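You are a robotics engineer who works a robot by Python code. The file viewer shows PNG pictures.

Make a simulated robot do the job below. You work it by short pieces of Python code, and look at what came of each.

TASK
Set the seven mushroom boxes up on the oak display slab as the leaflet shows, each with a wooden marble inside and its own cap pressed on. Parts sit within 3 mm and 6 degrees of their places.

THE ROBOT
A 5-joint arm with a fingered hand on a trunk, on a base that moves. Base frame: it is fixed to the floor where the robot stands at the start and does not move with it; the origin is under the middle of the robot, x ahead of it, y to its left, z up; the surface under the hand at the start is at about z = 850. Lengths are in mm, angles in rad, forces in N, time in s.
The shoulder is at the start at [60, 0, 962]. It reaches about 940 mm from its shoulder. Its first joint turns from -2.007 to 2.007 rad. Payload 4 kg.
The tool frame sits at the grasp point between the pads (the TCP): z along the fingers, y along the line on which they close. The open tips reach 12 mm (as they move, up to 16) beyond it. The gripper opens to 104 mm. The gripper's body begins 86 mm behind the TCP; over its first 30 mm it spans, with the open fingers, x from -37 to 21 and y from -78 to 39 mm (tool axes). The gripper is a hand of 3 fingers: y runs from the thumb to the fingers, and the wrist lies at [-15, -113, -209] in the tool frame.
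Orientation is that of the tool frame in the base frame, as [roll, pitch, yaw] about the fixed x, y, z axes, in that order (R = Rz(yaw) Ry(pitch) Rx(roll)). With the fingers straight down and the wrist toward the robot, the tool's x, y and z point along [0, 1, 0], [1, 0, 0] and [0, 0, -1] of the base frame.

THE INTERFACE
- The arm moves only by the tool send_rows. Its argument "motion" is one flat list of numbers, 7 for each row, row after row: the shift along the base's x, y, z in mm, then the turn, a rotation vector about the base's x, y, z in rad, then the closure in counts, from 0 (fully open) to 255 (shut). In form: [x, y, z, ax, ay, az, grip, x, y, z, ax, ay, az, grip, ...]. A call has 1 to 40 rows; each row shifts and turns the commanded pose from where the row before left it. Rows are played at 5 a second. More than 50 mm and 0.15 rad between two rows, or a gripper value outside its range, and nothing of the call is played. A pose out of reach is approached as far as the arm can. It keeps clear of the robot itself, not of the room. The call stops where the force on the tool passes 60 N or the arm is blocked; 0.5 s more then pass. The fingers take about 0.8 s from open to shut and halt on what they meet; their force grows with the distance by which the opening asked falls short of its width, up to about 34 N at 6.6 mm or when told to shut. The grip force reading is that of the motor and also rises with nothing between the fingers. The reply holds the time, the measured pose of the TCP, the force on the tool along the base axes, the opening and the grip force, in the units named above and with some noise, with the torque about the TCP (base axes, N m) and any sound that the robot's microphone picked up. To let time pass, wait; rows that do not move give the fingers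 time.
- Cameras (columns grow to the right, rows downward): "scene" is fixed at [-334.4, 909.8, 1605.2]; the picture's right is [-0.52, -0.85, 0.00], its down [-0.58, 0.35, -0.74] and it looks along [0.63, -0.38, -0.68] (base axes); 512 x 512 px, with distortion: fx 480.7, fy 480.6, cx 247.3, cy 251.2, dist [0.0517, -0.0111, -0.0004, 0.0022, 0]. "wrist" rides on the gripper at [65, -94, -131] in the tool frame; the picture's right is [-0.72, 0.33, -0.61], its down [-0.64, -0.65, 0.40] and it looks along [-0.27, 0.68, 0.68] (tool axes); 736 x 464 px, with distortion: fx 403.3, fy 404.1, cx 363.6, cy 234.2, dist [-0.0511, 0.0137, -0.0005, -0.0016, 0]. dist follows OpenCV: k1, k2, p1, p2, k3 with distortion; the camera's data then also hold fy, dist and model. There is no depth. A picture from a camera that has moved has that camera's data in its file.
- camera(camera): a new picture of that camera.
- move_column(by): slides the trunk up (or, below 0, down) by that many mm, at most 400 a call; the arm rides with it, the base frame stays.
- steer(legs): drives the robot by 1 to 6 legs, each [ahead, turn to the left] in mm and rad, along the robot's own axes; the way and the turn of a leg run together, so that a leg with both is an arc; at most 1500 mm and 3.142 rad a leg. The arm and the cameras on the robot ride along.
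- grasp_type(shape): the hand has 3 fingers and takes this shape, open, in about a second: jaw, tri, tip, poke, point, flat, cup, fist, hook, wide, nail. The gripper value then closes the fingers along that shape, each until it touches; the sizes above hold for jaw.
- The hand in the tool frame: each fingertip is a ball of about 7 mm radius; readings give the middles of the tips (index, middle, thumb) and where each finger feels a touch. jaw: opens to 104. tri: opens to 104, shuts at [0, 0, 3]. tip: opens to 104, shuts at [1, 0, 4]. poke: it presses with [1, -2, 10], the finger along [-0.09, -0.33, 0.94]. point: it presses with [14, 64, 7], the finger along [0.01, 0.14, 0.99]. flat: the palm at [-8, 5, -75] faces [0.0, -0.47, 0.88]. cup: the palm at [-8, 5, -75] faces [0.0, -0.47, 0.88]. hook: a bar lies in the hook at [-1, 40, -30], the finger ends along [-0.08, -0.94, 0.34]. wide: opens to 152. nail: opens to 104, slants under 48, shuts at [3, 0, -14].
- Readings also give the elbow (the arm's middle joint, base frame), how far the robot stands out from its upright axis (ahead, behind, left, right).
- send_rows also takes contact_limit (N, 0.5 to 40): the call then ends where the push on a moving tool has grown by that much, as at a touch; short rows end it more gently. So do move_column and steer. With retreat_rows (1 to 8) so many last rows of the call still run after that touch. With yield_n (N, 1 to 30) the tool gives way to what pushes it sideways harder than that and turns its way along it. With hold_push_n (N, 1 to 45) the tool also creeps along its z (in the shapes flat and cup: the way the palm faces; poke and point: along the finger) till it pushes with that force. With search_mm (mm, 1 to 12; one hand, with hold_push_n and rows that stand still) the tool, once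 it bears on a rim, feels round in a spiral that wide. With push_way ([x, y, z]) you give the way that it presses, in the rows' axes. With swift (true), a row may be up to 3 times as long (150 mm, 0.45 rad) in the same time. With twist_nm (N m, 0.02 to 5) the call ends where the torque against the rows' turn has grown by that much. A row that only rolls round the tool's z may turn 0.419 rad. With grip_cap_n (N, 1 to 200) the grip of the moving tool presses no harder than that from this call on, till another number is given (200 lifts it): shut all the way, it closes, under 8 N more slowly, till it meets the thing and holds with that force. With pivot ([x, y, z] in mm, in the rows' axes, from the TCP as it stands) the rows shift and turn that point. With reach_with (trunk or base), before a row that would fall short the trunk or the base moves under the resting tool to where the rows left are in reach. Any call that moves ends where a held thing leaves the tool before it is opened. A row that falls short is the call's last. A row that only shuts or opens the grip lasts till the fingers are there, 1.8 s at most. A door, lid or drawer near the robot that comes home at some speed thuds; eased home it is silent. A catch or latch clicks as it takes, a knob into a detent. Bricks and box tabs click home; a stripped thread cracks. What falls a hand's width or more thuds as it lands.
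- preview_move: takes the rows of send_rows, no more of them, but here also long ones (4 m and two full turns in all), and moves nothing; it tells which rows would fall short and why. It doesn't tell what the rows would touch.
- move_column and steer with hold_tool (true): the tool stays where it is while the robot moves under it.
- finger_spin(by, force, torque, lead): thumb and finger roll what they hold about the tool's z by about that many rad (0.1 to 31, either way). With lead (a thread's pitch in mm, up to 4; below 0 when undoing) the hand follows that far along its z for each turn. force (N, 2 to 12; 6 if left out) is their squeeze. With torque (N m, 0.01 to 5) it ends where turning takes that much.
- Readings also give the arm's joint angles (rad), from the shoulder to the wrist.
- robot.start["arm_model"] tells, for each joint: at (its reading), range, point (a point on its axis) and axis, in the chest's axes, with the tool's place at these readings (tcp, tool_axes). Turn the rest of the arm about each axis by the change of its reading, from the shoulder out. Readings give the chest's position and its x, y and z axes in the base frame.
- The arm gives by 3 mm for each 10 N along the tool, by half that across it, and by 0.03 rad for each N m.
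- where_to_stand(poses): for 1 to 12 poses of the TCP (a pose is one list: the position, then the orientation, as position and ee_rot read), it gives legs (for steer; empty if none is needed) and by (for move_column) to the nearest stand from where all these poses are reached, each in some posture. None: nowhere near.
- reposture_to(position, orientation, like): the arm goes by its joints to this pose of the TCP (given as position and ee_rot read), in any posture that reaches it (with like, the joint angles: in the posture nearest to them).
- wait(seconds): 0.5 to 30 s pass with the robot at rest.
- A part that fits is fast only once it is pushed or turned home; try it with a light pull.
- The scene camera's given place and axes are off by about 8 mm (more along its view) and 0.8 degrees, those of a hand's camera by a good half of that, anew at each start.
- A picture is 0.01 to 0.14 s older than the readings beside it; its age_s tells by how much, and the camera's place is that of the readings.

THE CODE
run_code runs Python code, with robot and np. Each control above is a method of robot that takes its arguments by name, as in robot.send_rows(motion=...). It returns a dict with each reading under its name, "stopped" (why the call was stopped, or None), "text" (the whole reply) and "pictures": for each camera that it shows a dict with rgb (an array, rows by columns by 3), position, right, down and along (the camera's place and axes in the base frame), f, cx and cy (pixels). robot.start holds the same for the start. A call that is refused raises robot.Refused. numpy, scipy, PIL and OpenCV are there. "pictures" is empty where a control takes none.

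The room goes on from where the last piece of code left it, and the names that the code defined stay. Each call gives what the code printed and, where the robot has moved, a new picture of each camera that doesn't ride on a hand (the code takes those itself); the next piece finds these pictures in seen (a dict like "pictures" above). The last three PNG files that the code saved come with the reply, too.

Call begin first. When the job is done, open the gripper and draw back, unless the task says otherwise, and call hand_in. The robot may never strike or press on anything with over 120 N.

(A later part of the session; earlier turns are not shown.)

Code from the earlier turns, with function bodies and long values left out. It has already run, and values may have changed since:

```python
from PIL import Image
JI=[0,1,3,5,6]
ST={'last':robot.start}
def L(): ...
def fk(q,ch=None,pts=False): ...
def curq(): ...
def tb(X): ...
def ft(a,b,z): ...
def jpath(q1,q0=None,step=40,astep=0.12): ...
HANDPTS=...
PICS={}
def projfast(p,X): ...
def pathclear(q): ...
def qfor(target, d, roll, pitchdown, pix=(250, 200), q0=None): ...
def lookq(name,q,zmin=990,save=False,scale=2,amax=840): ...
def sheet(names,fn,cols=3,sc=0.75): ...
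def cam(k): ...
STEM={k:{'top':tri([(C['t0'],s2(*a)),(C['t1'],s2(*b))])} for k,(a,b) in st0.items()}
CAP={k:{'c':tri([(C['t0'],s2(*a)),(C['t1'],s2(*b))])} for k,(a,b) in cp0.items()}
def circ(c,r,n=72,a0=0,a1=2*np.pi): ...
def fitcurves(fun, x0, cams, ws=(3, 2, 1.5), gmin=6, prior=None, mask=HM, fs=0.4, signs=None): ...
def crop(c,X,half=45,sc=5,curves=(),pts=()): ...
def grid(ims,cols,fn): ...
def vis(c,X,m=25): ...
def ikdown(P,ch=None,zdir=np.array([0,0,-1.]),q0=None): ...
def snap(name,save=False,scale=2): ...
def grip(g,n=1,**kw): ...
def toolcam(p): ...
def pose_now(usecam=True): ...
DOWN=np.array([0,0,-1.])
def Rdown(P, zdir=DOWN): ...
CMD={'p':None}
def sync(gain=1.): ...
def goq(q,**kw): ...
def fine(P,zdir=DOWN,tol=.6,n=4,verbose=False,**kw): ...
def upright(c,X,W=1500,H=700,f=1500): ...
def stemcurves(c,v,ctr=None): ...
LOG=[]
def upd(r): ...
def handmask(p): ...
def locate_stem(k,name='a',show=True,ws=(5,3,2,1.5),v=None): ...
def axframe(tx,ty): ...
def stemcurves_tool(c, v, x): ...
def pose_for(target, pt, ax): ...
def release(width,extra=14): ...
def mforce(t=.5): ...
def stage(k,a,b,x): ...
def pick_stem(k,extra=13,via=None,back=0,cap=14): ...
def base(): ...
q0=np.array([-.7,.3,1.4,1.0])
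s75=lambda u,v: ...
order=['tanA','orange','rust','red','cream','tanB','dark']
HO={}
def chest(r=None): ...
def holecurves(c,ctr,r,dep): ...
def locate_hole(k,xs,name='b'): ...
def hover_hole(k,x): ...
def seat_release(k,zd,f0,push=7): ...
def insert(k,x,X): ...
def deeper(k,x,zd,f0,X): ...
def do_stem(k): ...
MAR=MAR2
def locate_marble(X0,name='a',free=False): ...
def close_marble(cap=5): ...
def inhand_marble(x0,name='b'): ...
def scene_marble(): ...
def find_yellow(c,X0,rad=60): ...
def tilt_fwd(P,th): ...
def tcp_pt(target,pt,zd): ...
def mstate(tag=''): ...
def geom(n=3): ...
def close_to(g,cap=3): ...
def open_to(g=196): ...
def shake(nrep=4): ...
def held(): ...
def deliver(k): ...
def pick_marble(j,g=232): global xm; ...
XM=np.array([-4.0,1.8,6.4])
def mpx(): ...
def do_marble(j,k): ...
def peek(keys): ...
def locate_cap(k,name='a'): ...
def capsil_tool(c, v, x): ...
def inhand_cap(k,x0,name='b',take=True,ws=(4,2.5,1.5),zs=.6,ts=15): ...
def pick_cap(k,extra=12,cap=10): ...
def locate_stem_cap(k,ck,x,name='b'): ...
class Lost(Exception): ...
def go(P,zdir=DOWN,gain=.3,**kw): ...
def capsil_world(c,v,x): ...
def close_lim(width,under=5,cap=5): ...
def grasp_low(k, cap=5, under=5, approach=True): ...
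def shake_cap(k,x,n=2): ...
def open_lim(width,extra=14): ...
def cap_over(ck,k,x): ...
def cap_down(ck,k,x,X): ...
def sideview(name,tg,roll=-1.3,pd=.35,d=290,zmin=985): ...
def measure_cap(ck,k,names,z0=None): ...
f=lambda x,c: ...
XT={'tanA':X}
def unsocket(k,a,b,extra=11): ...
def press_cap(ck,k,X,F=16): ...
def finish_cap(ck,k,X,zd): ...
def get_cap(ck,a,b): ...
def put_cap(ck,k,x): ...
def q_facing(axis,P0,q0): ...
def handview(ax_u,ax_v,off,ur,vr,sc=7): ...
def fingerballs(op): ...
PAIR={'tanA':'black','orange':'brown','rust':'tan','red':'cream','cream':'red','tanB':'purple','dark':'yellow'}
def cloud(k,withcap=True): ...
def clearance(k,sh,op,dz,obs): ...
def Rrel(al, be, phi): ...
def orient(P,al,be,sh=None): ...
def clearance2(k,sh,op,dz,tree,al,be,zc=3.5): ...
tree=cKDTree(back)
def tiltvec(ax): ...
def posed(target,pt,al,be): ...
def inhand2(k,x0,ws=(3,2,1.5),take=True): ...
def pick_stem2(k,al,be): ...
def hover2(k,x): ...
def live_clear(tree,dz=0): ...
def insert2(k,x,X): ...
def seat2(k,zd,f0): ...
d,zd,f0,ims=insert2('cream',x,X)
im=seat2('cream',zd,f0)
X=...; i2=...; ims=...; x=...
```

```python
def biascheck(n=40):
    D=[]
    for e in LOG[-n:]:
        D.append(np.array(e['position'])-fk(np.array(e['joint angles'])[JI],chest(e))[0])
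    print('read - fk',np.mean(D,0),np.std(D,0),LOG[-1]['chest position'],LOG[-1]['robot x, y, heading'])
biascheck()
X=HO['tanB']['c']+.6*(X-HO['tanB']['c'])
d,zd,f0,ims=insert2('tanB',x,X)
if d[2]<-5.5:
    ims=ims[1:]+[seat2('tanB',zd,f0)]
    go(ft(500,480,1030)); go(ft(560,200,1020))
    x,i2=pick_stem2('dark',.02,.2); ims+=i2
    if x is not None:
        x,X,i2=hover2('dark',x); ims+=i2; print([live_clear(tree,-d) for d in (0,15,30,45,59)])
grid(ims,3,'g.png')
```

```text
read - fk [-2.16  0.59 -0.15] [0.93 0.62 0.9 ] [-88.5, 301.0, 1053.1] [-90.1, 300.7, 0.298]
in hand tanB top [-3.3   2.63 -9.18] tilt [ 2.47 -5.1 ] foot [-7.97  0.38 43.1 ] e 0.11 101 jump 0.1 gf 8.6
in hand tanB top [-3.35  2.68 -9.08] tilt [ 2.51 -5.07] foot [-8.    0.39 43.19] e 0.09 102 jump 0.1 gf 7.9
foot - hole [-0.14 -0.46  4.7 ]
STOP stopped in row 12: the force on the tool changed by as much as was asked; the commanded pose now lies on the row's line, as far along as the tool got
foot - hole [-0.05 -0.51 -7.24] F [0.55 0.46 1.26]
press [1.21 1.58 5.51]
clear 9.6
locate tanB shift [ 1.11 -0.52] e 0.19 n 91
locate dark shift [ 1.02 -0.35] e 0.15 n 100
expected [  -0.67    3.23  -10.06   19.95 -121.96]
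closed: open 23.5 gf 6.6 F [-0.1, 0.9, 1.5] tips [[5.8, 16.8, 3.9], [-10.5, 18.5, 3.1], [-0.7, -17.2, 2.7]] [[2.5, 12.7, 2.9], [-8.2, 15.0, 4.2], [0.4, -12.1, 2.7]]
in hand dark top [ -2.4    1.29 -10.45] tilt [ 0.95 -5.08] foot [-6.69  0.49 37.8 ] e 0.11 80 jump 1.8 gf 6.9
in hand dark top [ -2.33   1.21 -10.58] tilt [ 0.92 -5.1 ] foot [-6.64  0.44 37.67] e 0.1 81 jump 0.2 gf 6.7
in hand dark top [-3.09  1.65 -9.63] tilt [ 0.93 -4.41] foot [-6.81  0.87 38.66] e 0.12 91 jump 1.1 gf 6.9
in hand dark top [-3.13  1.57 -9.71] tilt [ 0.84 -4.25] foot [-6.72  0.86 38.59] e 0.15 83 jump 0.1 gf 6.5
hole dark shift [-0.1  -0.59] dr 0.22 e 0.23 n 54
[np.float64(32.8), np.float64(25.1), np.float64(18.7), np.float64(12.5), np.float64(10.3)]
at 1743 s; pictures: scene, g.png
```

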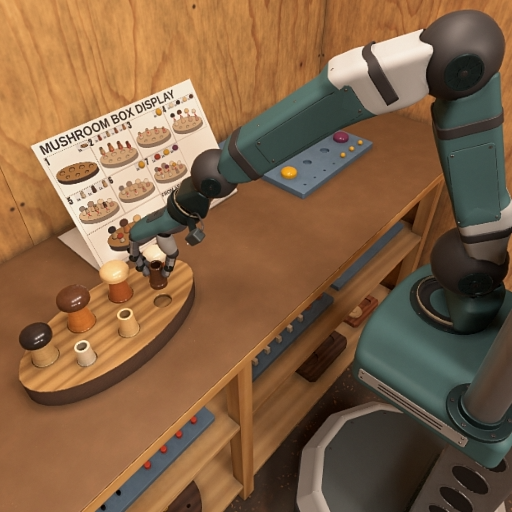

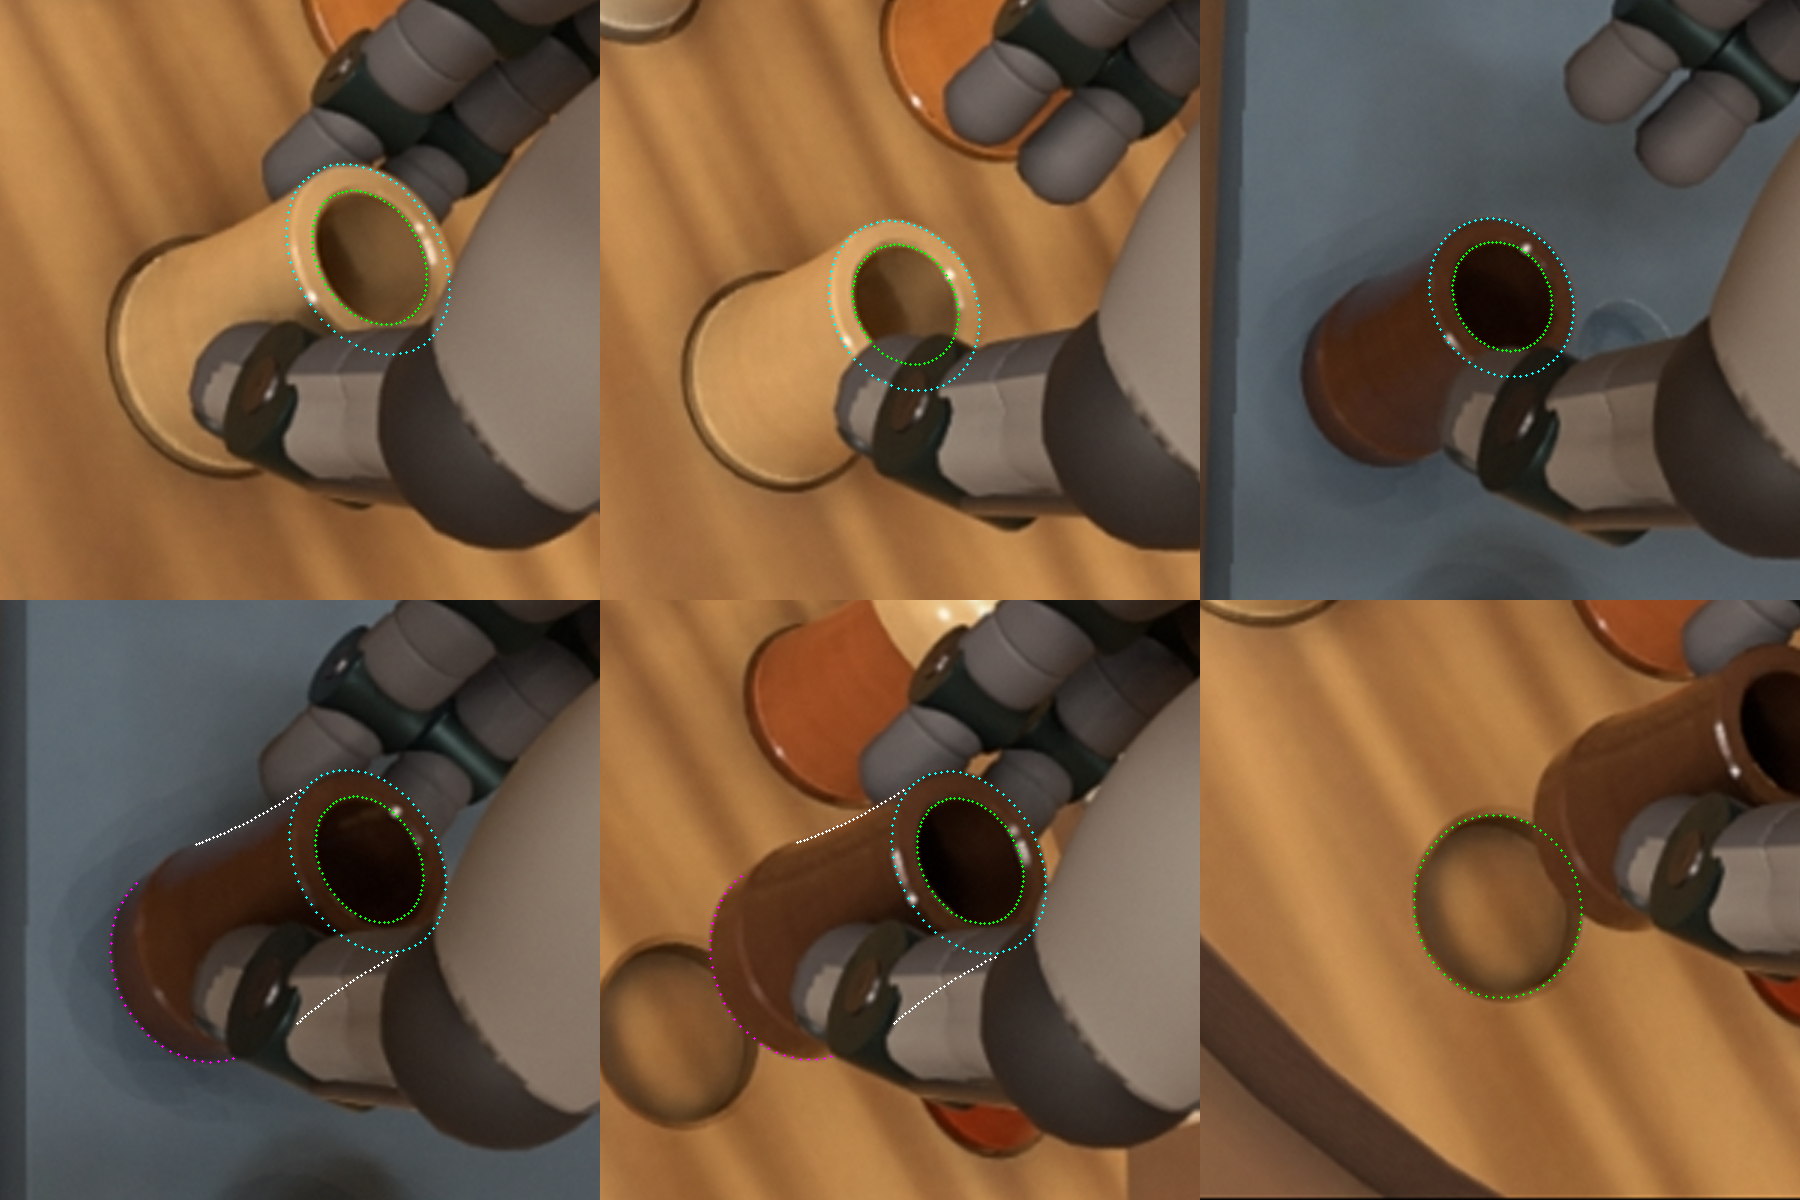

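```python
X=HO['dark']['c']+.7*(X-HO['dark']['c'])
d,zd,f0,ims=insert2('dark',x,X)
if d[2]<-5.5:
    ims=ims[1:]+[seat2('dark',zd,f0)]
    CHFIX={'c':np.array([-89.4,300.5,1051.5]),'R':PICS['v0']['ch'][1]}
    def chest(r=None): return CHFIX['c'],CHFIX['R']
    biascheck(60)
    go(np.r_[CMD['p'][:2],1070]); grip(0,grip_cap_n=10)
    N5=[]
    for i,(tg,roll,pd,dd,pix) in enumerate([(ft(490,680,930),-1.7,1.2,330,(230,200)),(ft(490,760,930),-2.3,1.3,340,(240,180)),(ft(490,720,930),0,1.05,350,(230,200)),(ft(490,730,930),-1.0,1.1,340,(230,200))]):
        n='k%d'%i
        if lookq(n,qfor(tg,dd,roll,pd,pix,q0=q0),zmin=1010): N5.append(n)
    CW={k:cam(k) for k in N5}
    for k in order[4:]:
        v=STEM[k]; cams=[c for c in CW.values() if vis(c,v['top'],15)]
        f=lambda x,c:[projfast(c,circ(x[:3],v['ri'])),projfast(c,circ(x[:3],v['ro']))]
        x,e,n=fitcurves(f,v['top'],cams,ws=(3,1.5,1.2))
        print(k,x,'vs hole',x-HO[k]['c']-[0,0,v['H']],round(e,2),n,len(cams)); v['top']=x
    sheet(N5,'sheet.png',cols=2,sc=1)
grid(ims,2,'g.png')
```

```text
in hand dark top [-3.16  1.62 -9.65] tilt [ 0.93 -4.16] foot [-6.67  0.84 38.66] e 0.16 75 jump 0.1 gf 7.1
in hand dark top [ -2.63   1.1  -10.51] tilt [ 0.82 -4.42] foot [-6.37  0.41 37.78] e 0.08 70 jump 1.0 gf 6.9
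foot - hole [-0.36 -0.17  4.8 ]
STOP stopped in row 11: the force on the tool changed by as much as was asked; the commanded pose now lies on the row's line, as far along as the tool got
foot - hole [ 0.15 -0.15 -6.95] F [0.   0.   1.02]
press [-0.16 -0.11  5.03]
clear 5.8
locate dark shift [0.93 0.02] e 0.21 n 88
read - fk [-0.32 -0.47 -0.22] [0.72 0.63 0.65] [-88.5, 300.9, 1053.1] [-90.1, 300.7, 0.298]
k0 [-0.78  0.3   1.45  1.02 -1.7 ] (263, 1058, 567, 577)
k1 [-0.92  0.53  1.09  1.25 -2.3 ] (999, 1065, 535, 579)
k2 [-0.6   0.04  1.84  0.73  0.  ] (252, 1067, 533, 567)
k3 [-0.73  0.3   1.45  0.93 -1.  ] (251, 1073, 535, 568)
cream [235.14 906.46 934.07] vs hole [-0.1  -1.01 -3.57] 0.33 551 4
tanB [256.73 821.09 941.3 ] vs hole [-0.67 -0.89 -4.55] 0.39 514 4
dark [290.23 740.25 938.96] vs hole [-0.83 -0.14 -2.8 ] 0.29 424 4
at 1786 s; pictures: scene, sheet.png, g.png
```

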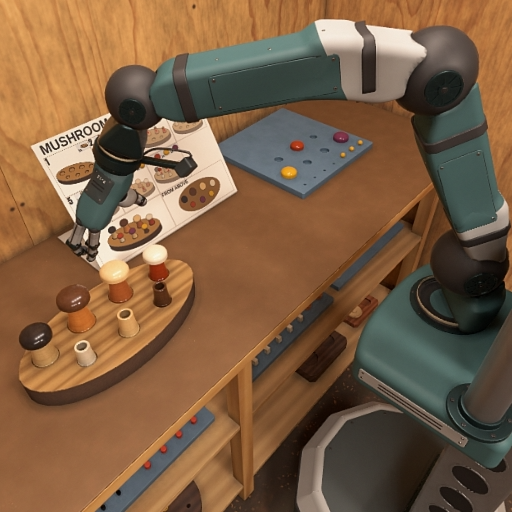

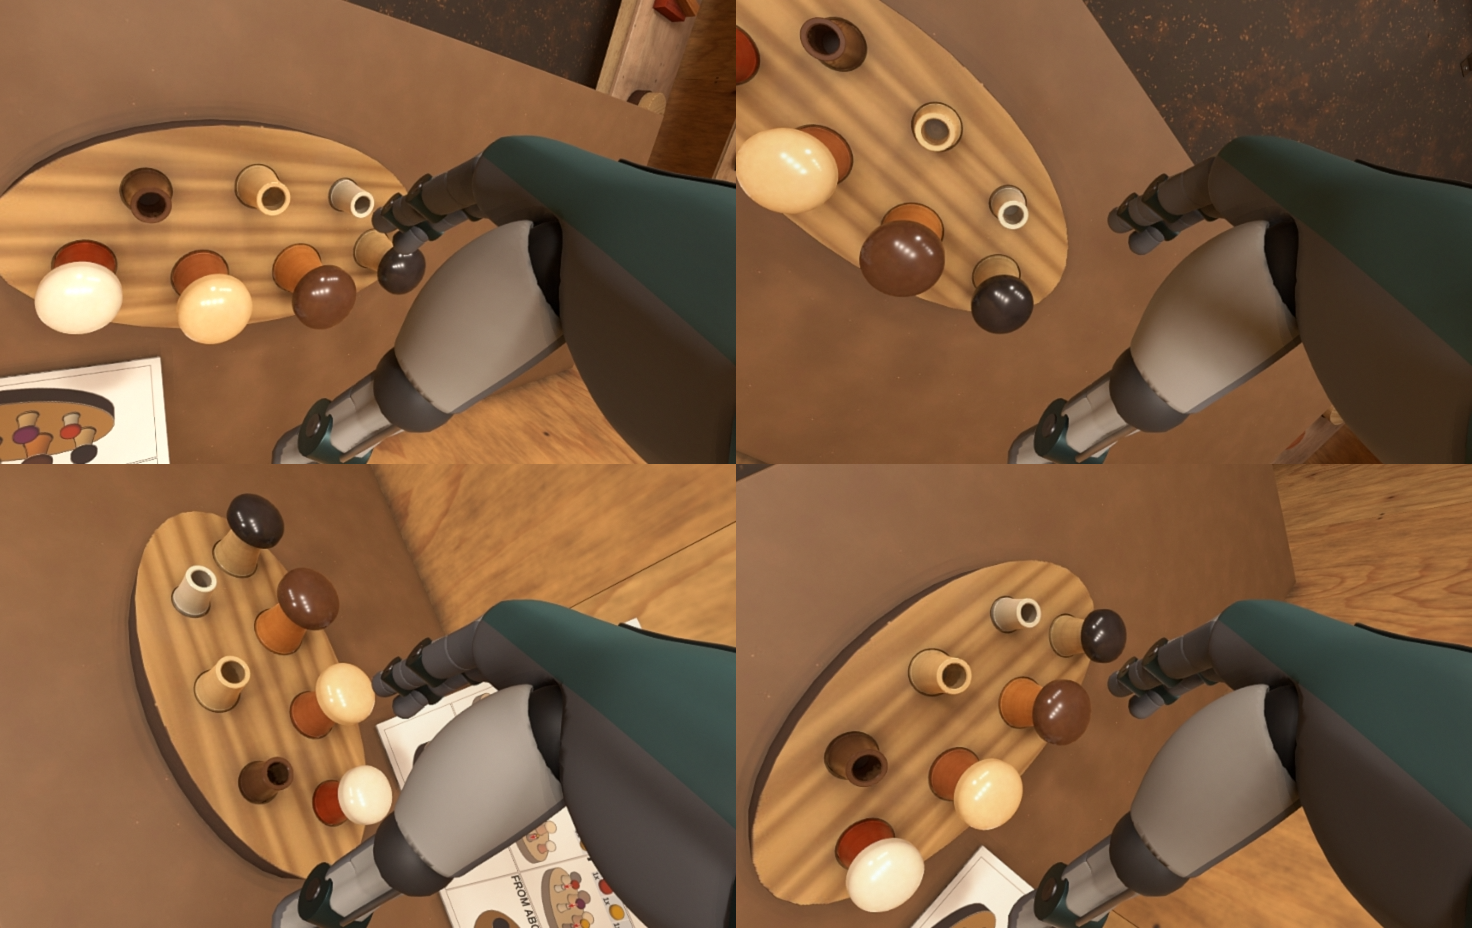

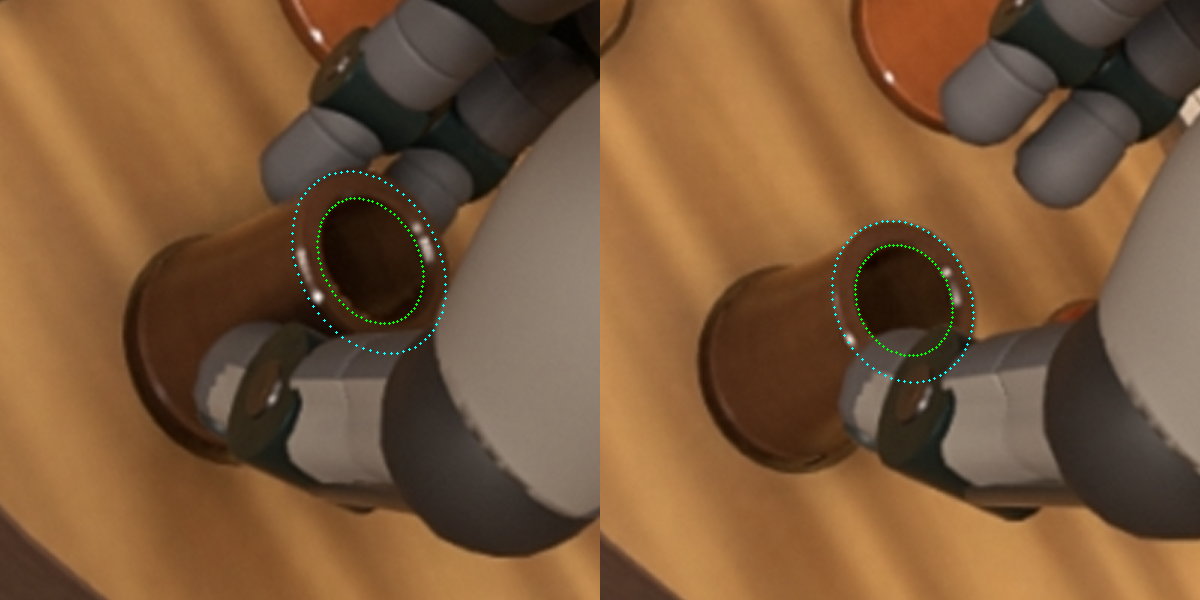

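```python
for k in order[4:]: STEM[k]['top'][2]=886+STEM[k]['H']
N6=[]
for n,(tg,roll,pd,dd) in {'z1':(ft(490,720,930),-1.3,.42,300),'z2':(ft(490,780,930),-1.7,.45,330),'z3':(ft(490,660,930),-1.0,.5,300)}.items():
    q=qfor(tg,dd,roll,pd,(270,200),q0=np.array([-.7,.2,2.1,-.3]))
    ps=jpath(q); H=np.concatenate([p+HANDPTS@R.T for p,R in ps]); dmin=tree.query(H)[0].min(); print('dist to back row',dmin)
    if dmin>25 and lookq(n,q,zmin=965): N6.append(n)
CW={k:cam(k) for k in N5+N6}
for k in order[4:]:
    v=STEM[k]; cams=[c for c in CW.values() if vis(c,v['top'],15)]
    f=lambda x,c:[projfast(c,circ(x[:3],v['ri'])),projfast(c,circ(x[:3],v['ro']))]
    x,e,n=fitcurves(f,v['top'],cams,ws=(3,1.5,1.2))
    print(k,x,'vs hole',x-HO[k]['c']-[0,0,v['H']],round(e,2),n,len(cams)); v['top2']=x
Image.fromarray(upright(cam(N6[0]),ft(500,715,925),W=1500,H=700,f=1400)).save('g.png')
```

```text
dist to back row 84.58210646103883
z1 [-0.75 -0.05  2.5  -0.46 -1.3 ] (259, 1013, 515, 501)
dist to back row 112.60309248668001
z2 [-0.86 -0.04  2.42 -0.36 -1.7 ] (283, 1013, 448, 502)
dist to back row 113.06339657362992
z3 [-0.63 -0.17  2.52 -0.26 -1.  ] (275, 1015, 462, 484)
cream [235.25 907.51 932.05] vs hole [ 0.01  0.04 -5.6 ] 0.42 912 7
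tanB [256.84 821.37 940.16] vs hole [-0.56 -0.61 -5.69] 0.46 878 7
dark [290.99 740.71 936.  ] vs hole [-0.07  0.32 -5.76] 0.37 730 7
at 1799 s; pictures: scene, g.png
```

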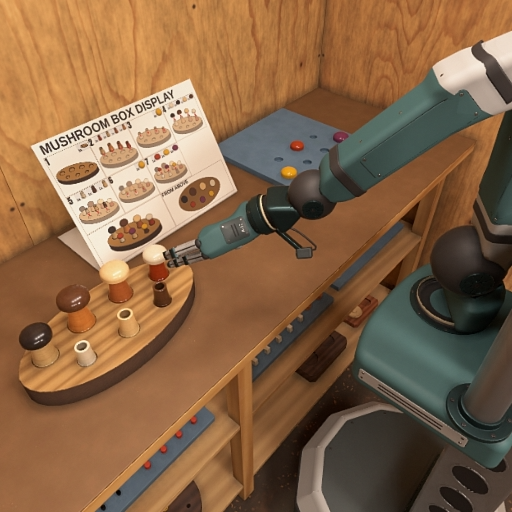

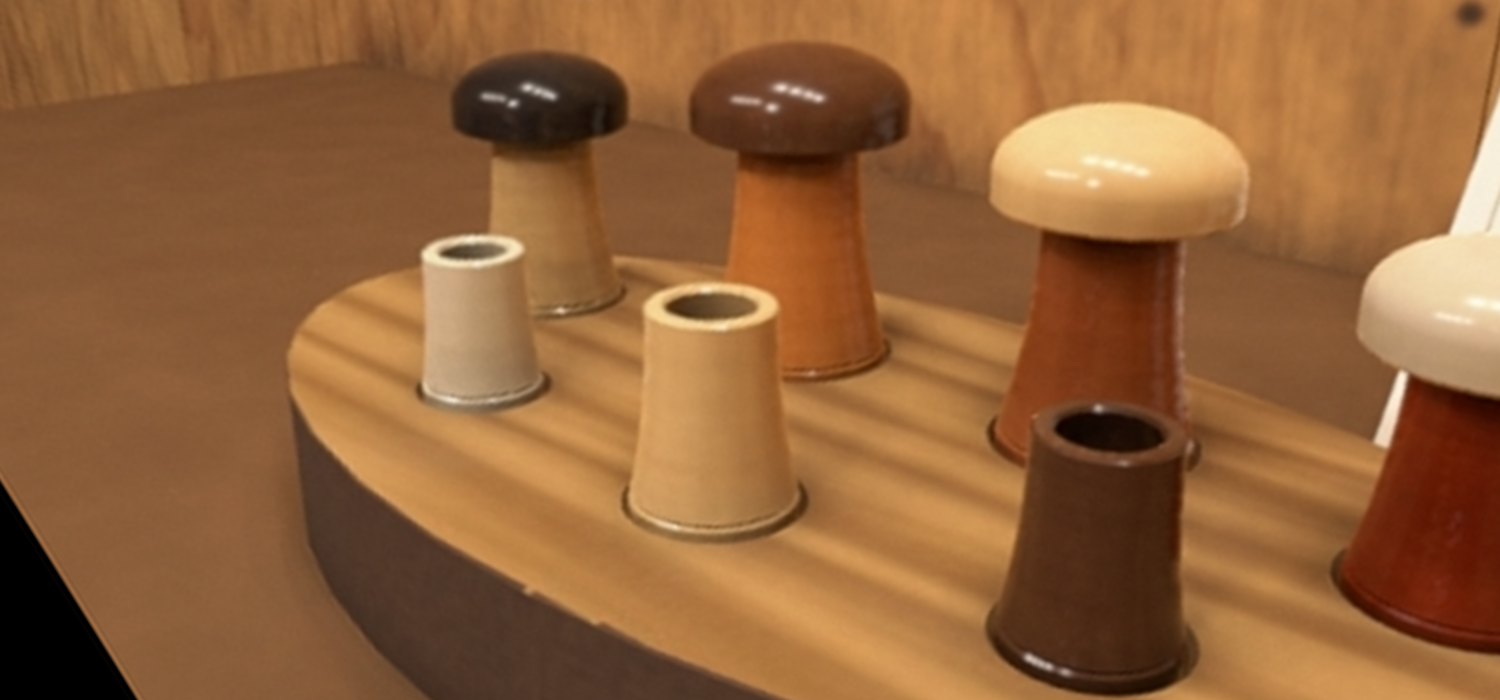

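```python
import inspect
np.set_printoptions(precision=2,suppress=True,linewidth=160)
for k,v in STEM.items(): print(k,{a:b for a,b in v.items()})
for k,v in CAP.items(): print(k,{a:b for a,b in v.items()})
print(MAR, XM, PAIR, order)
print(XT)
```

```text
dark {'top': array([290.23, 740.25, 934.44]), 'ro': np.float64(13.171888326710148), 'ri': np.float64(9.071888326710148), 'rb': np.float64(16.695004864356857), 'zb': np.float64(868.5325565376994), 'H': np.float64(48.4416755599367), 'top2': array([290.99, 740.71, 936.  ])}
red {'top': array([361.73, 717.23, 942.81]), 'ro': np.float64(14.41400797250481), 'ri': np.float64(10.314007972504811), 'rb': np.float64(19.83000333147746), 'zb': np.float64(868.860822722627), 'H': np.float64(55.78698234152705)}
rust {'top': array([349.03, 803.74, 950.9 ]), 'ro': np.float64(15.539506706710329), 'ri': np.float64(11.439506706710329), 'rb': np.float64(23.06975840386092), 'zb': np.float64(869.3482116198294), 'H': np.float64(65.02734381177186)}
cream {'top': array([235.14, 906.46, 930.33]), 'ro': np.float64(12.749178693094898), 'ri': np.float64(8.604078693094898), 'rb': np.float64(15.322332646447274), 'zb': np.float64(869.0155182530651), 'H': np.float64(44.32861162870722), 'top2': array([235.25, 907.51, 932.05])}
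orange {'top': array([320.1 , 890.23, 954.67]), 'ro': np.float64(16.231570377526776), 'ri': np.float64(12.131570377526776), 'rb': np.float64(24.38650689787501), 'zb': np.float64(869.432412227519), 'H': 68.6}
tanA {'top': array([277.66, 967.44, 946.46]), 'ro': np.float64(15.027892931417156), 'ri': np.float64(10.927892931417157), 'rb': np.float64(21.525837369936713), 'zb': np.float64(868.79077327311), 'H': np.float64(60.55414034466844)}
tanB {'top': array([256.73, 821.09, 938.54]), 'ro': np.float64(14.01410292334899), 'ri': np.float64(9.86900292334899), 'rb': np.float64(18.228300733109204), 'zb': np.float64(868.8057048673052), 'H': np.float64(52.53527178511058), 'top2': array([256.84, 821.37, 940.16])}
yellow {'c': array([549.47, 257.2 , 869.  ]), 'r': np.float64(21.121510589172065), 'z0': np.float64(872.5440611789521), 'h': np.float64(9.56294229457725), 'hs': np.float64(8.656264634953985)}
black {'c': array([471.18, 374.41, 856.3 ]), 'r': np.float64(25.758268866772724), 'z0': np.float64(869.5328993413295), 'h': np.float64(13.127814469863479), 'hs': np.float64(6.841982196690736)}
tan {'c': array([668.17, 228.02, 874.6 ]), 'r': np.float64(27.25138471310526), 'z0': np.float64(879.7003858513675), 'h': np.float64(14.470316313767087), 'hs': np.float64(7.801101945675064)}
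brown {'c': array([581.82, 138.01, 874.6 ]), 'r': np.float64(28.77591182113478), 'z0': np.float64(869.3194750029907), 'h': np.float64(16.208477761198022), 'hs': np.float64(6.15285734628569)}
red {'c': array([650.89, 158.39, 869.  ]), 'r': np.float64(19.641604100049186), 'z0': np.float64(868.7155390386786), 'h': np.float64(11.249599254171015), 'hs': np.float64(6.861473537088689)}
purple {'c': array([620.63,  21.77, 869.  ]), 'r': np.float64(22.96291829731378), 'z0': np.float64(869.6701592701852), 'h': np.float64(14.394722159444125), 'hs': np.float64(5.654593119146164)}
cream {'c': array([636.99,  90.87, 874.6 ]), 'r': np.float64(24.178530057379643), 'z0': np.float64(877.3795024686384), 'h': np.float64(13.216903568707444), 'hs': np.float64(7.35947111400737)}
[[489.45 247.53 874.  ]
 [502.11 205.46 874.  ]
 [514.92 163.36 874.  ]
 [527.74 121.28 874.  ]
 [540.59  79.22 874.  ]
 [553.4   37.12 874.  ]
 [566.26  -5.01 874.  ]] [-4.   1.8  6.4] {'tanA': 'black', 'orange': 'brown', 'rust': 'tan', 'red': 'cream', 'cream': 'red', 'tanB': 'purple', 'dark': 'yellow'} ['tanA', 'orange', 'rust', 'red', 'cream', 'tanB', 'dark']
{'tanA': array([279.34, 967.87, 946.46]), 'orange': array([321.2 , 890.45, 954.67]), 'rust': array([349.58, 803.49, 950.9 ]), 'red': array([362.09, 717.04, 942.81])}
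at 1799 s; pictures: none, as the robot has not moved
```

```python
def deliver(k,al=0.,up=8.4):
    v=STEM[k]; ims=[]
    go(np.r_[CMD['p'][:2],1010],step=25)
    def P(X): 
        return posed(X+[0,0,up],XM,al,0) if al else (tcp_pt(X+[0,0,up],XM,DOWN),DOWN)
    T,zd=P(v['top']); rad=Rdown(T)[0][:,1]*[1,1,0]
    if tb(CMD['p'])[1]<150: go(ft(540,300,1010),step=35,gain=0)
    go(np.r_[(T-8*rad)[:2],1010],zd,step=35)
    go(T-8*rad+[0,0,22],zd); print('clear',live_clear(tree))
    X,ok,im=locate_stem(k,ws=(4,2.5,1.5)); ims.append(im)
    if not ok: return ims,False
    X=(X+v['top'])/2; T,zd=P(X)
    r=go(T+[0,0,6],zd,gain=.5); r=fine(T,zd,tol=1.0,n=1,contact_limit=2); p,R=pose_now(); print('marble - rim centre',p+R@XM-X,L().get('touch'),'clear',live_clear(tree))
    if r['stopped']: return ims,False
    snap('b'); ims.append(crop(cam('b'),X,half=100,sc=3,curves=stemcurves(cam('b'),v,X)[:2]))
    r=open_to(205); upd(robot.wait(seconds=1))
    snap('b'); ims.append(crop(cam('b'),X,half=100,sc=3))
    go(np.r_[(CMD['p']-5*rad)[:2],1015],zd); return ims,True
q=ikdown(ft(480,450,1080))[0]; print(q,pathclear(q))
for k in ['cream','tanB','dark']:
    for al in (0,.1):
        T,zd=posed(STEM[k]['top']+[0,0,8.4],XM,al,0); print(k,al,tb(T),zd,Rdown(T,zd)[1:])
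```

```text
[-0.28 -0.15  2.13  0.53  0.  ] (219, 1013, 559, 431)
cream 0 [484.36 800.3  945.13] [ 0.  0. -1.] (array([-0.83,  0.57,  1.59,  0.34,  0.  ]), np.float64(1.276142480862482e-13))
cream 0.1 [483.93 799.84 944.92] [ 0.04  0.09 -1.  ] (array([-0.83,  0.53,  1.69,  0.18,  0.  ]), np.float64(1.7691591139861185e-13))
tanB 0 [480.35 712.74 953.34] [ 0.  0. -1.] (array([-0.73,  0.39,  1.85,  0.26,  0.  ]), np.float64(1.8604466690488979e-13))
tanB 0.1 [479.88 712.31 953.12] [ 0.05  0.09 -1.  ] (array([-0.73,  0.36,  1.94,  0.1 ,  0.  ]), np.float64(2.996426294483382e-13))
dark 0 [489.17 626.17 949.24] [ 0.  0. -1.] (array([-0.6 ,  0.27,  2.03,  0.19,  0.  ]), np.float64(1.4147267082115537e-13))
dark 0.1 [488.65 625.81 949.03] [ 0.06  0.08 -1.  ] (array([-0.6 ,  0.25,  2.12,  0.03,  0.  ]), np.float64(1.0393758964183316e-13))
at 1799 s; pictures: none, as the robot has not moved
```

```python
goq(q); sync()
ims,ok=do_marble(4,'dark'); print(ok, L()['t'])
grid(ims,2,'m5.png')
```

```text
marble shift [-0.48  0.57] e 0.34 n 48
STOP stopped in row 7: the force on the tool changed by as much as was asked; the commanded pose now lies on the row's line, as far along as the tool got
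touch [540.17  82.57 881.02] [0.14 0.1  2.56] [None, None, [5.0, -21.8, 12.7]] marble in tool [-2.74  1.3   7.04]
  t 1826 centre [-2.28  0.53] r 9.6 gaps [ 76. 160. 123.] z [7.4  4.85 8.  ] open 6.9 gf 1.0
marble px 205 centroid-exp [ 2.45 -8.64] open 6.9 gf 1.0 [[4.9, 9.4, 9.5], [-8.5, 8.2, 4.4], [1.2, -9.1, 8.2]]
  no 3 touches [None, [-7.8, 7.7, 6.3], [-2.0, -5.2, 5.0]] 8.5 0.4
marble px 220 centroid-exp [ 1.25 -6.87] open 8.5 gf 0.4 [None, [-7.8, 7.7, 6.3], [-2.0, -5.2, 5.0]]
marble px 224 centroid-exp [ 1.03 -6.86] open 8.5 gf 0.6 [None, [-8.6, 6.9, 4.8], [-1.6, -5.1, 4.7]]
    1838.9 [[6.4, 10.6, 4.2], [-10.9, 11.2, 4.1], [0.6, -10.7, 3.0]] None
marble px 224 centroid-exp [ 0.86 -6.88] open 8.5 gf 0.4 [None, [-7.7, 7.5, 4.7], [-1.7, -4.8, 5.1]]
    1843.1 [[6.4, 10.6, 4.2], [-10.9, 11.2, 4.1], [0.6, -10.7, 3.0]] None
clear 36.1
locate dark shift [1.89 0.32] e 0.23 n 61
marble - rim centre [-0.03  0.28  7.61] [None, [-8.4, 8.0, 5.8], [-2.1, -4.7, 5.9]] clear 16.9
True 1858.6
at 1859 s; pictures: scene, m5.png
```

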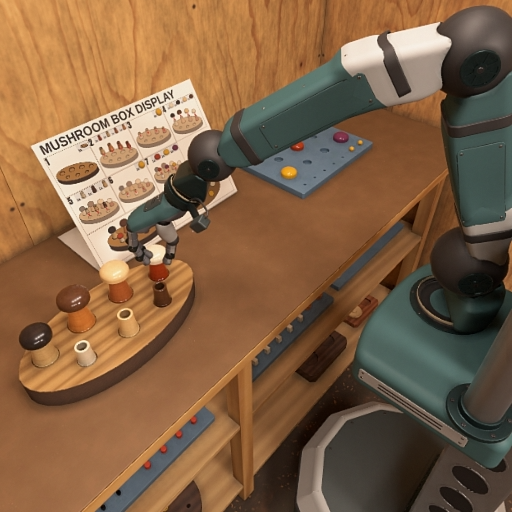

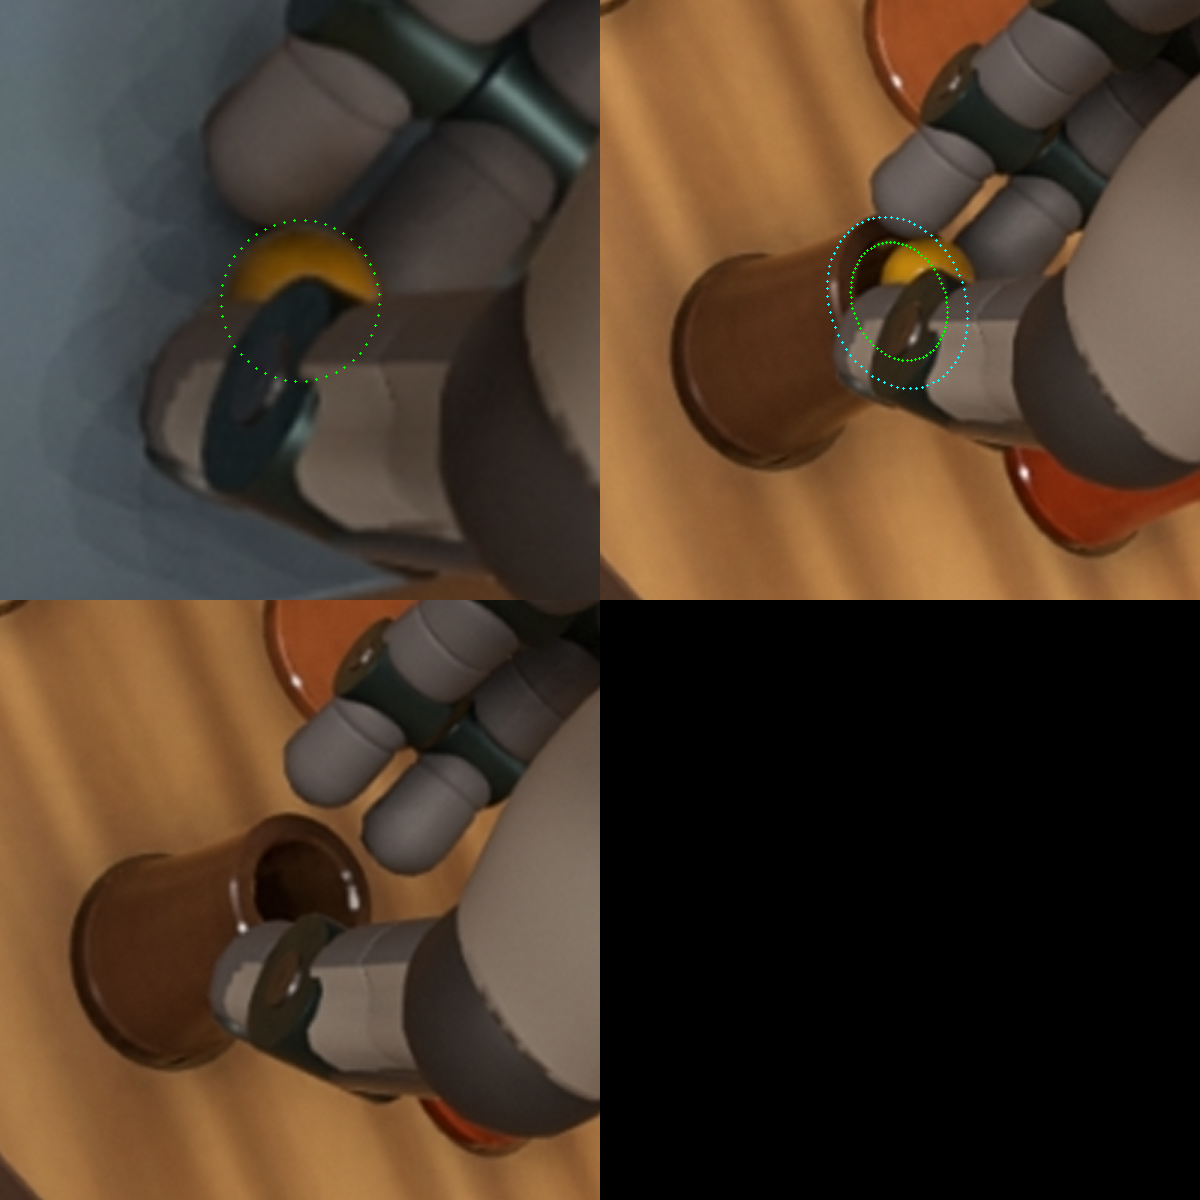

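```python
ims,ok=do_marble(5,'tanB'); print(ok, L()['t'])
grid(ims,2,'m6.png')
```

```text
marble shift [-0.12 -0.14] e 0.19 n 45
STOP stopped in row 6: the force on the tool changed by as much as was asked; the commanded pose now lies on the row's line, as far along as the tool got
touch [555.14  40.46 880.49] [0.17 0.12 0.82] [None, None, [4.3, -21.4, 11.5]] marble in tool [-3.86 -0.19  6.48]
  no 3 touches [None, None, [-2.1, -5.1, 4.7]] 13.8 2.7
marble px 301 centroid-exp [ 2.62 -6.13] open 13.8 gf 2.7 [None, None, [-2.1, -5.1, 4.7]]
  no 3 touches [None, None, [-1.6, -5.8, 4.4]] 13.8 3.2
marble px 302 centroid-exp [ 1.99 -6.13] open 13.8 gf 3.2 [None, None, [-1.6, -5.8, 4.4]]
NOT HELD
False 1886.4
at 1886 s; pictures: scene, m6.png
```

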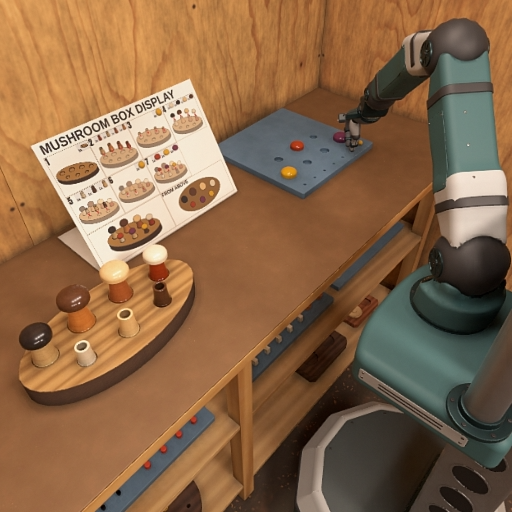

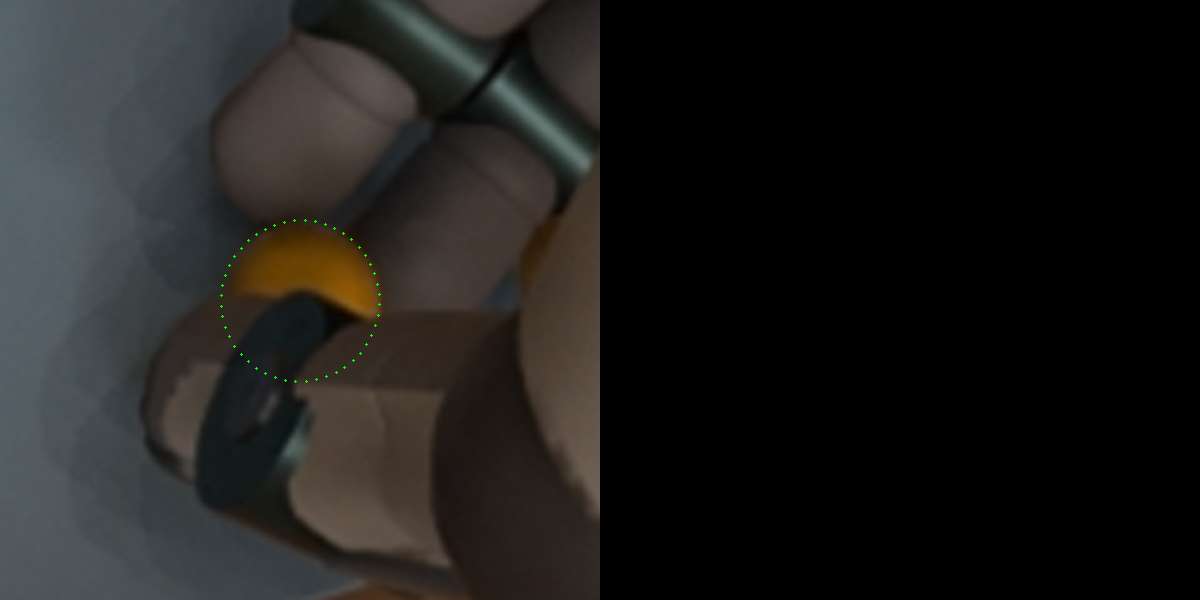

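```python
print(L()['fingertips'],L()['touch'],pose_now()[0])
upd(robot.wait(seconds=4)); ims=shake(2); print(L()['touch'],L()['opening'],L()['grip_force'])
snap('w',save=False); 
grid(ims,2,'m6.png'); Image.fromarray(PICS['w']['rgb']).resize((1472,928)).save('w.png')
```

```text
[[6.1, 11.2, 2.2], [-11.5, 11.9, 2.3], [-0.4, -12.2, 2.2]] [None, None, [-1.6, -5.8, 4.4]] [554.45  40.35 885.19]
marble px 302 centroid-exp [ 2.06 -6.2 ] open 13.8 gf 3.3 [None, None, [-0.8, -5.1, 3.8]]
    1894.7 [[6.1, 11.2, 2.2], [-11.5, 11.9, 2.3], [-0.4, -12.2, 2.2]] None
marble px 304 centroid-exp [ 2.03 -6.2 ] open 13.8 gf 2.3 [None, None, [-0.3, -4.7, 3.8]]
    1899.2 [[6.1, 11.2, 2.2], [-11.5, 11.9, 2.3], [-0.4, -12.2, 2.2]] None
[None, None, [-0.3, -4.7, 3.8]] 13.8 2.3
at 1899 s; pictures: scene, m6.png, w.png
```

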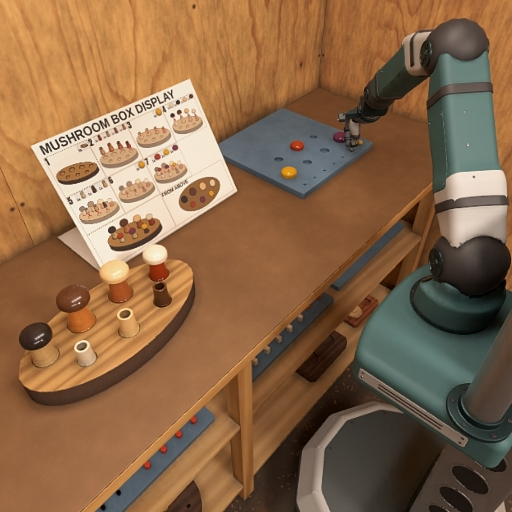

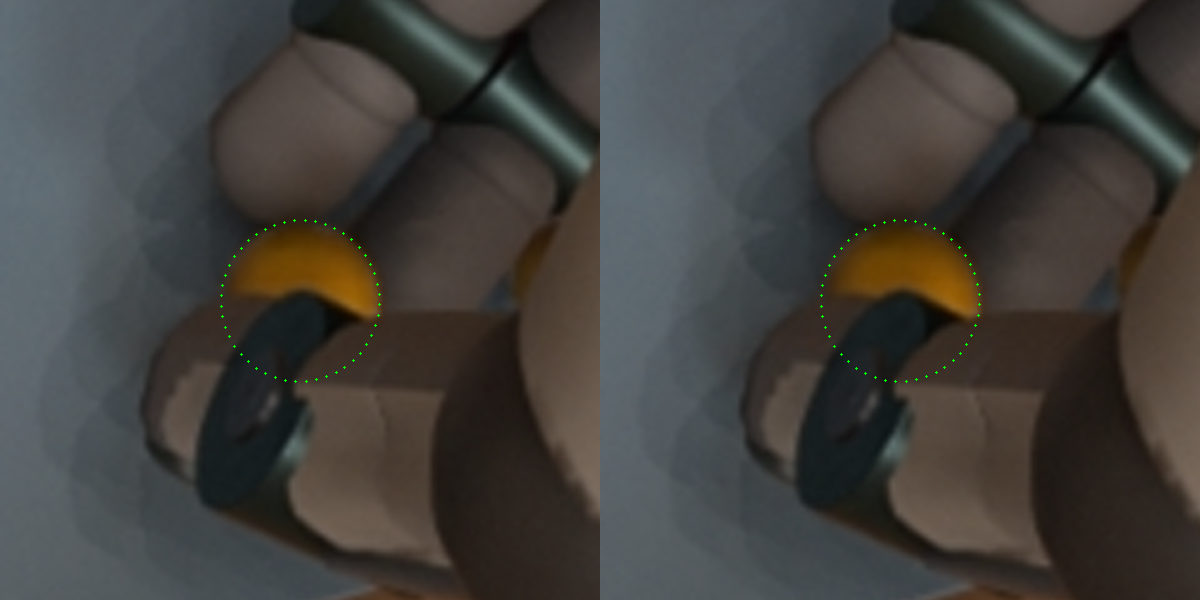

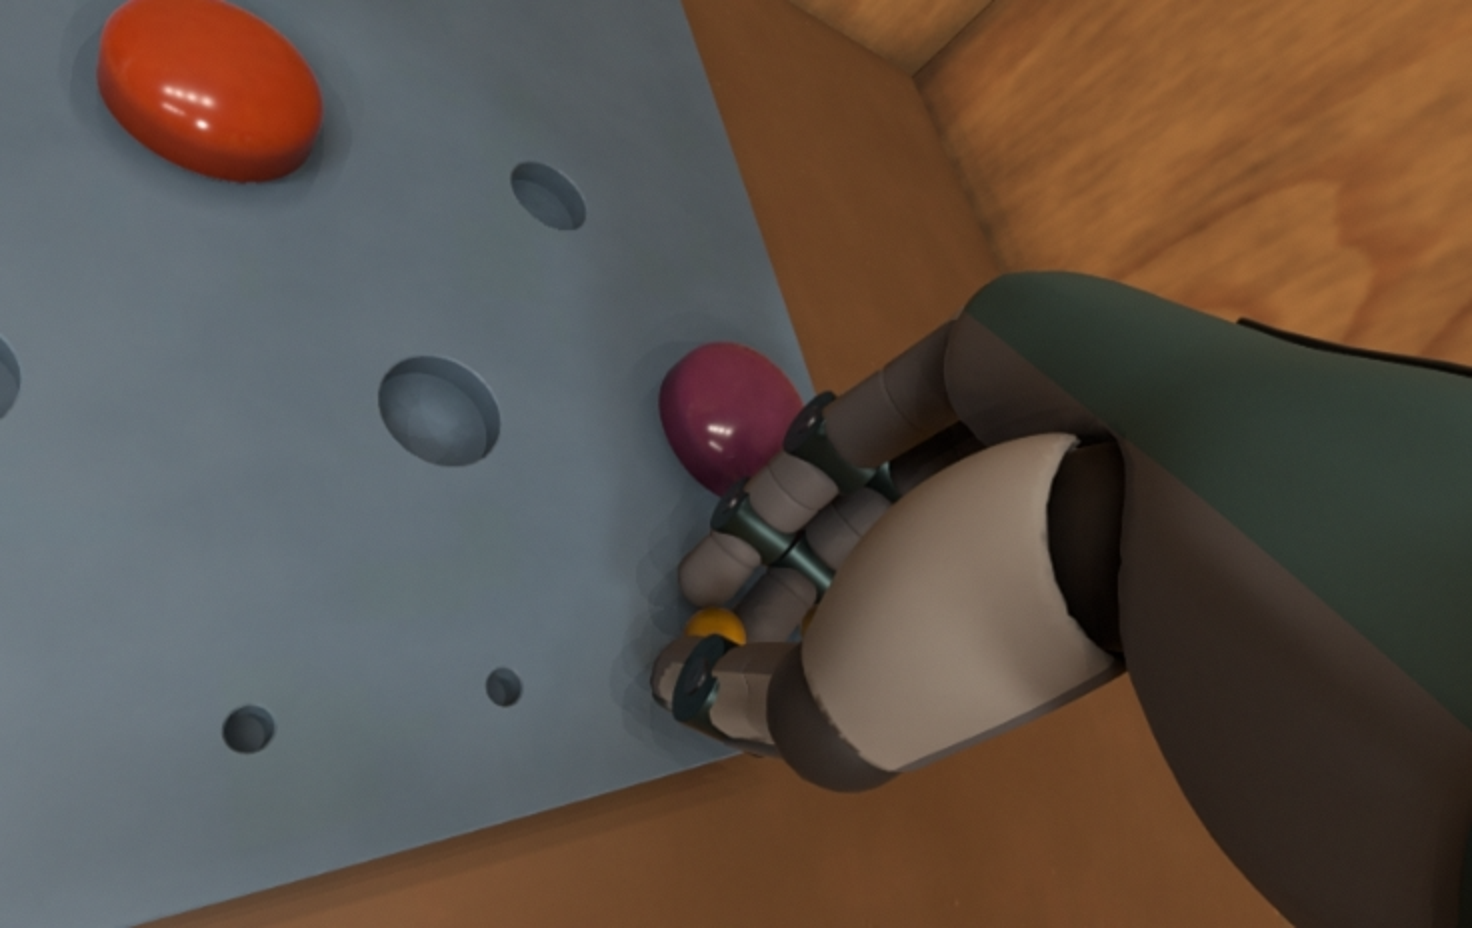

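```python
ims,ok=deliver('tanB'); print(ok,L()['t'])
grid(ims,2,'m6.png')
```

```text
clear 40.1
locate tanB shift [2.03 0.43] e 0.23 n 74
marble - rim centre [-0.25 -0.08  8.6 ] None clear 21.9
True 1917.0
at 1917 s; pictures: scene, m6.png
```

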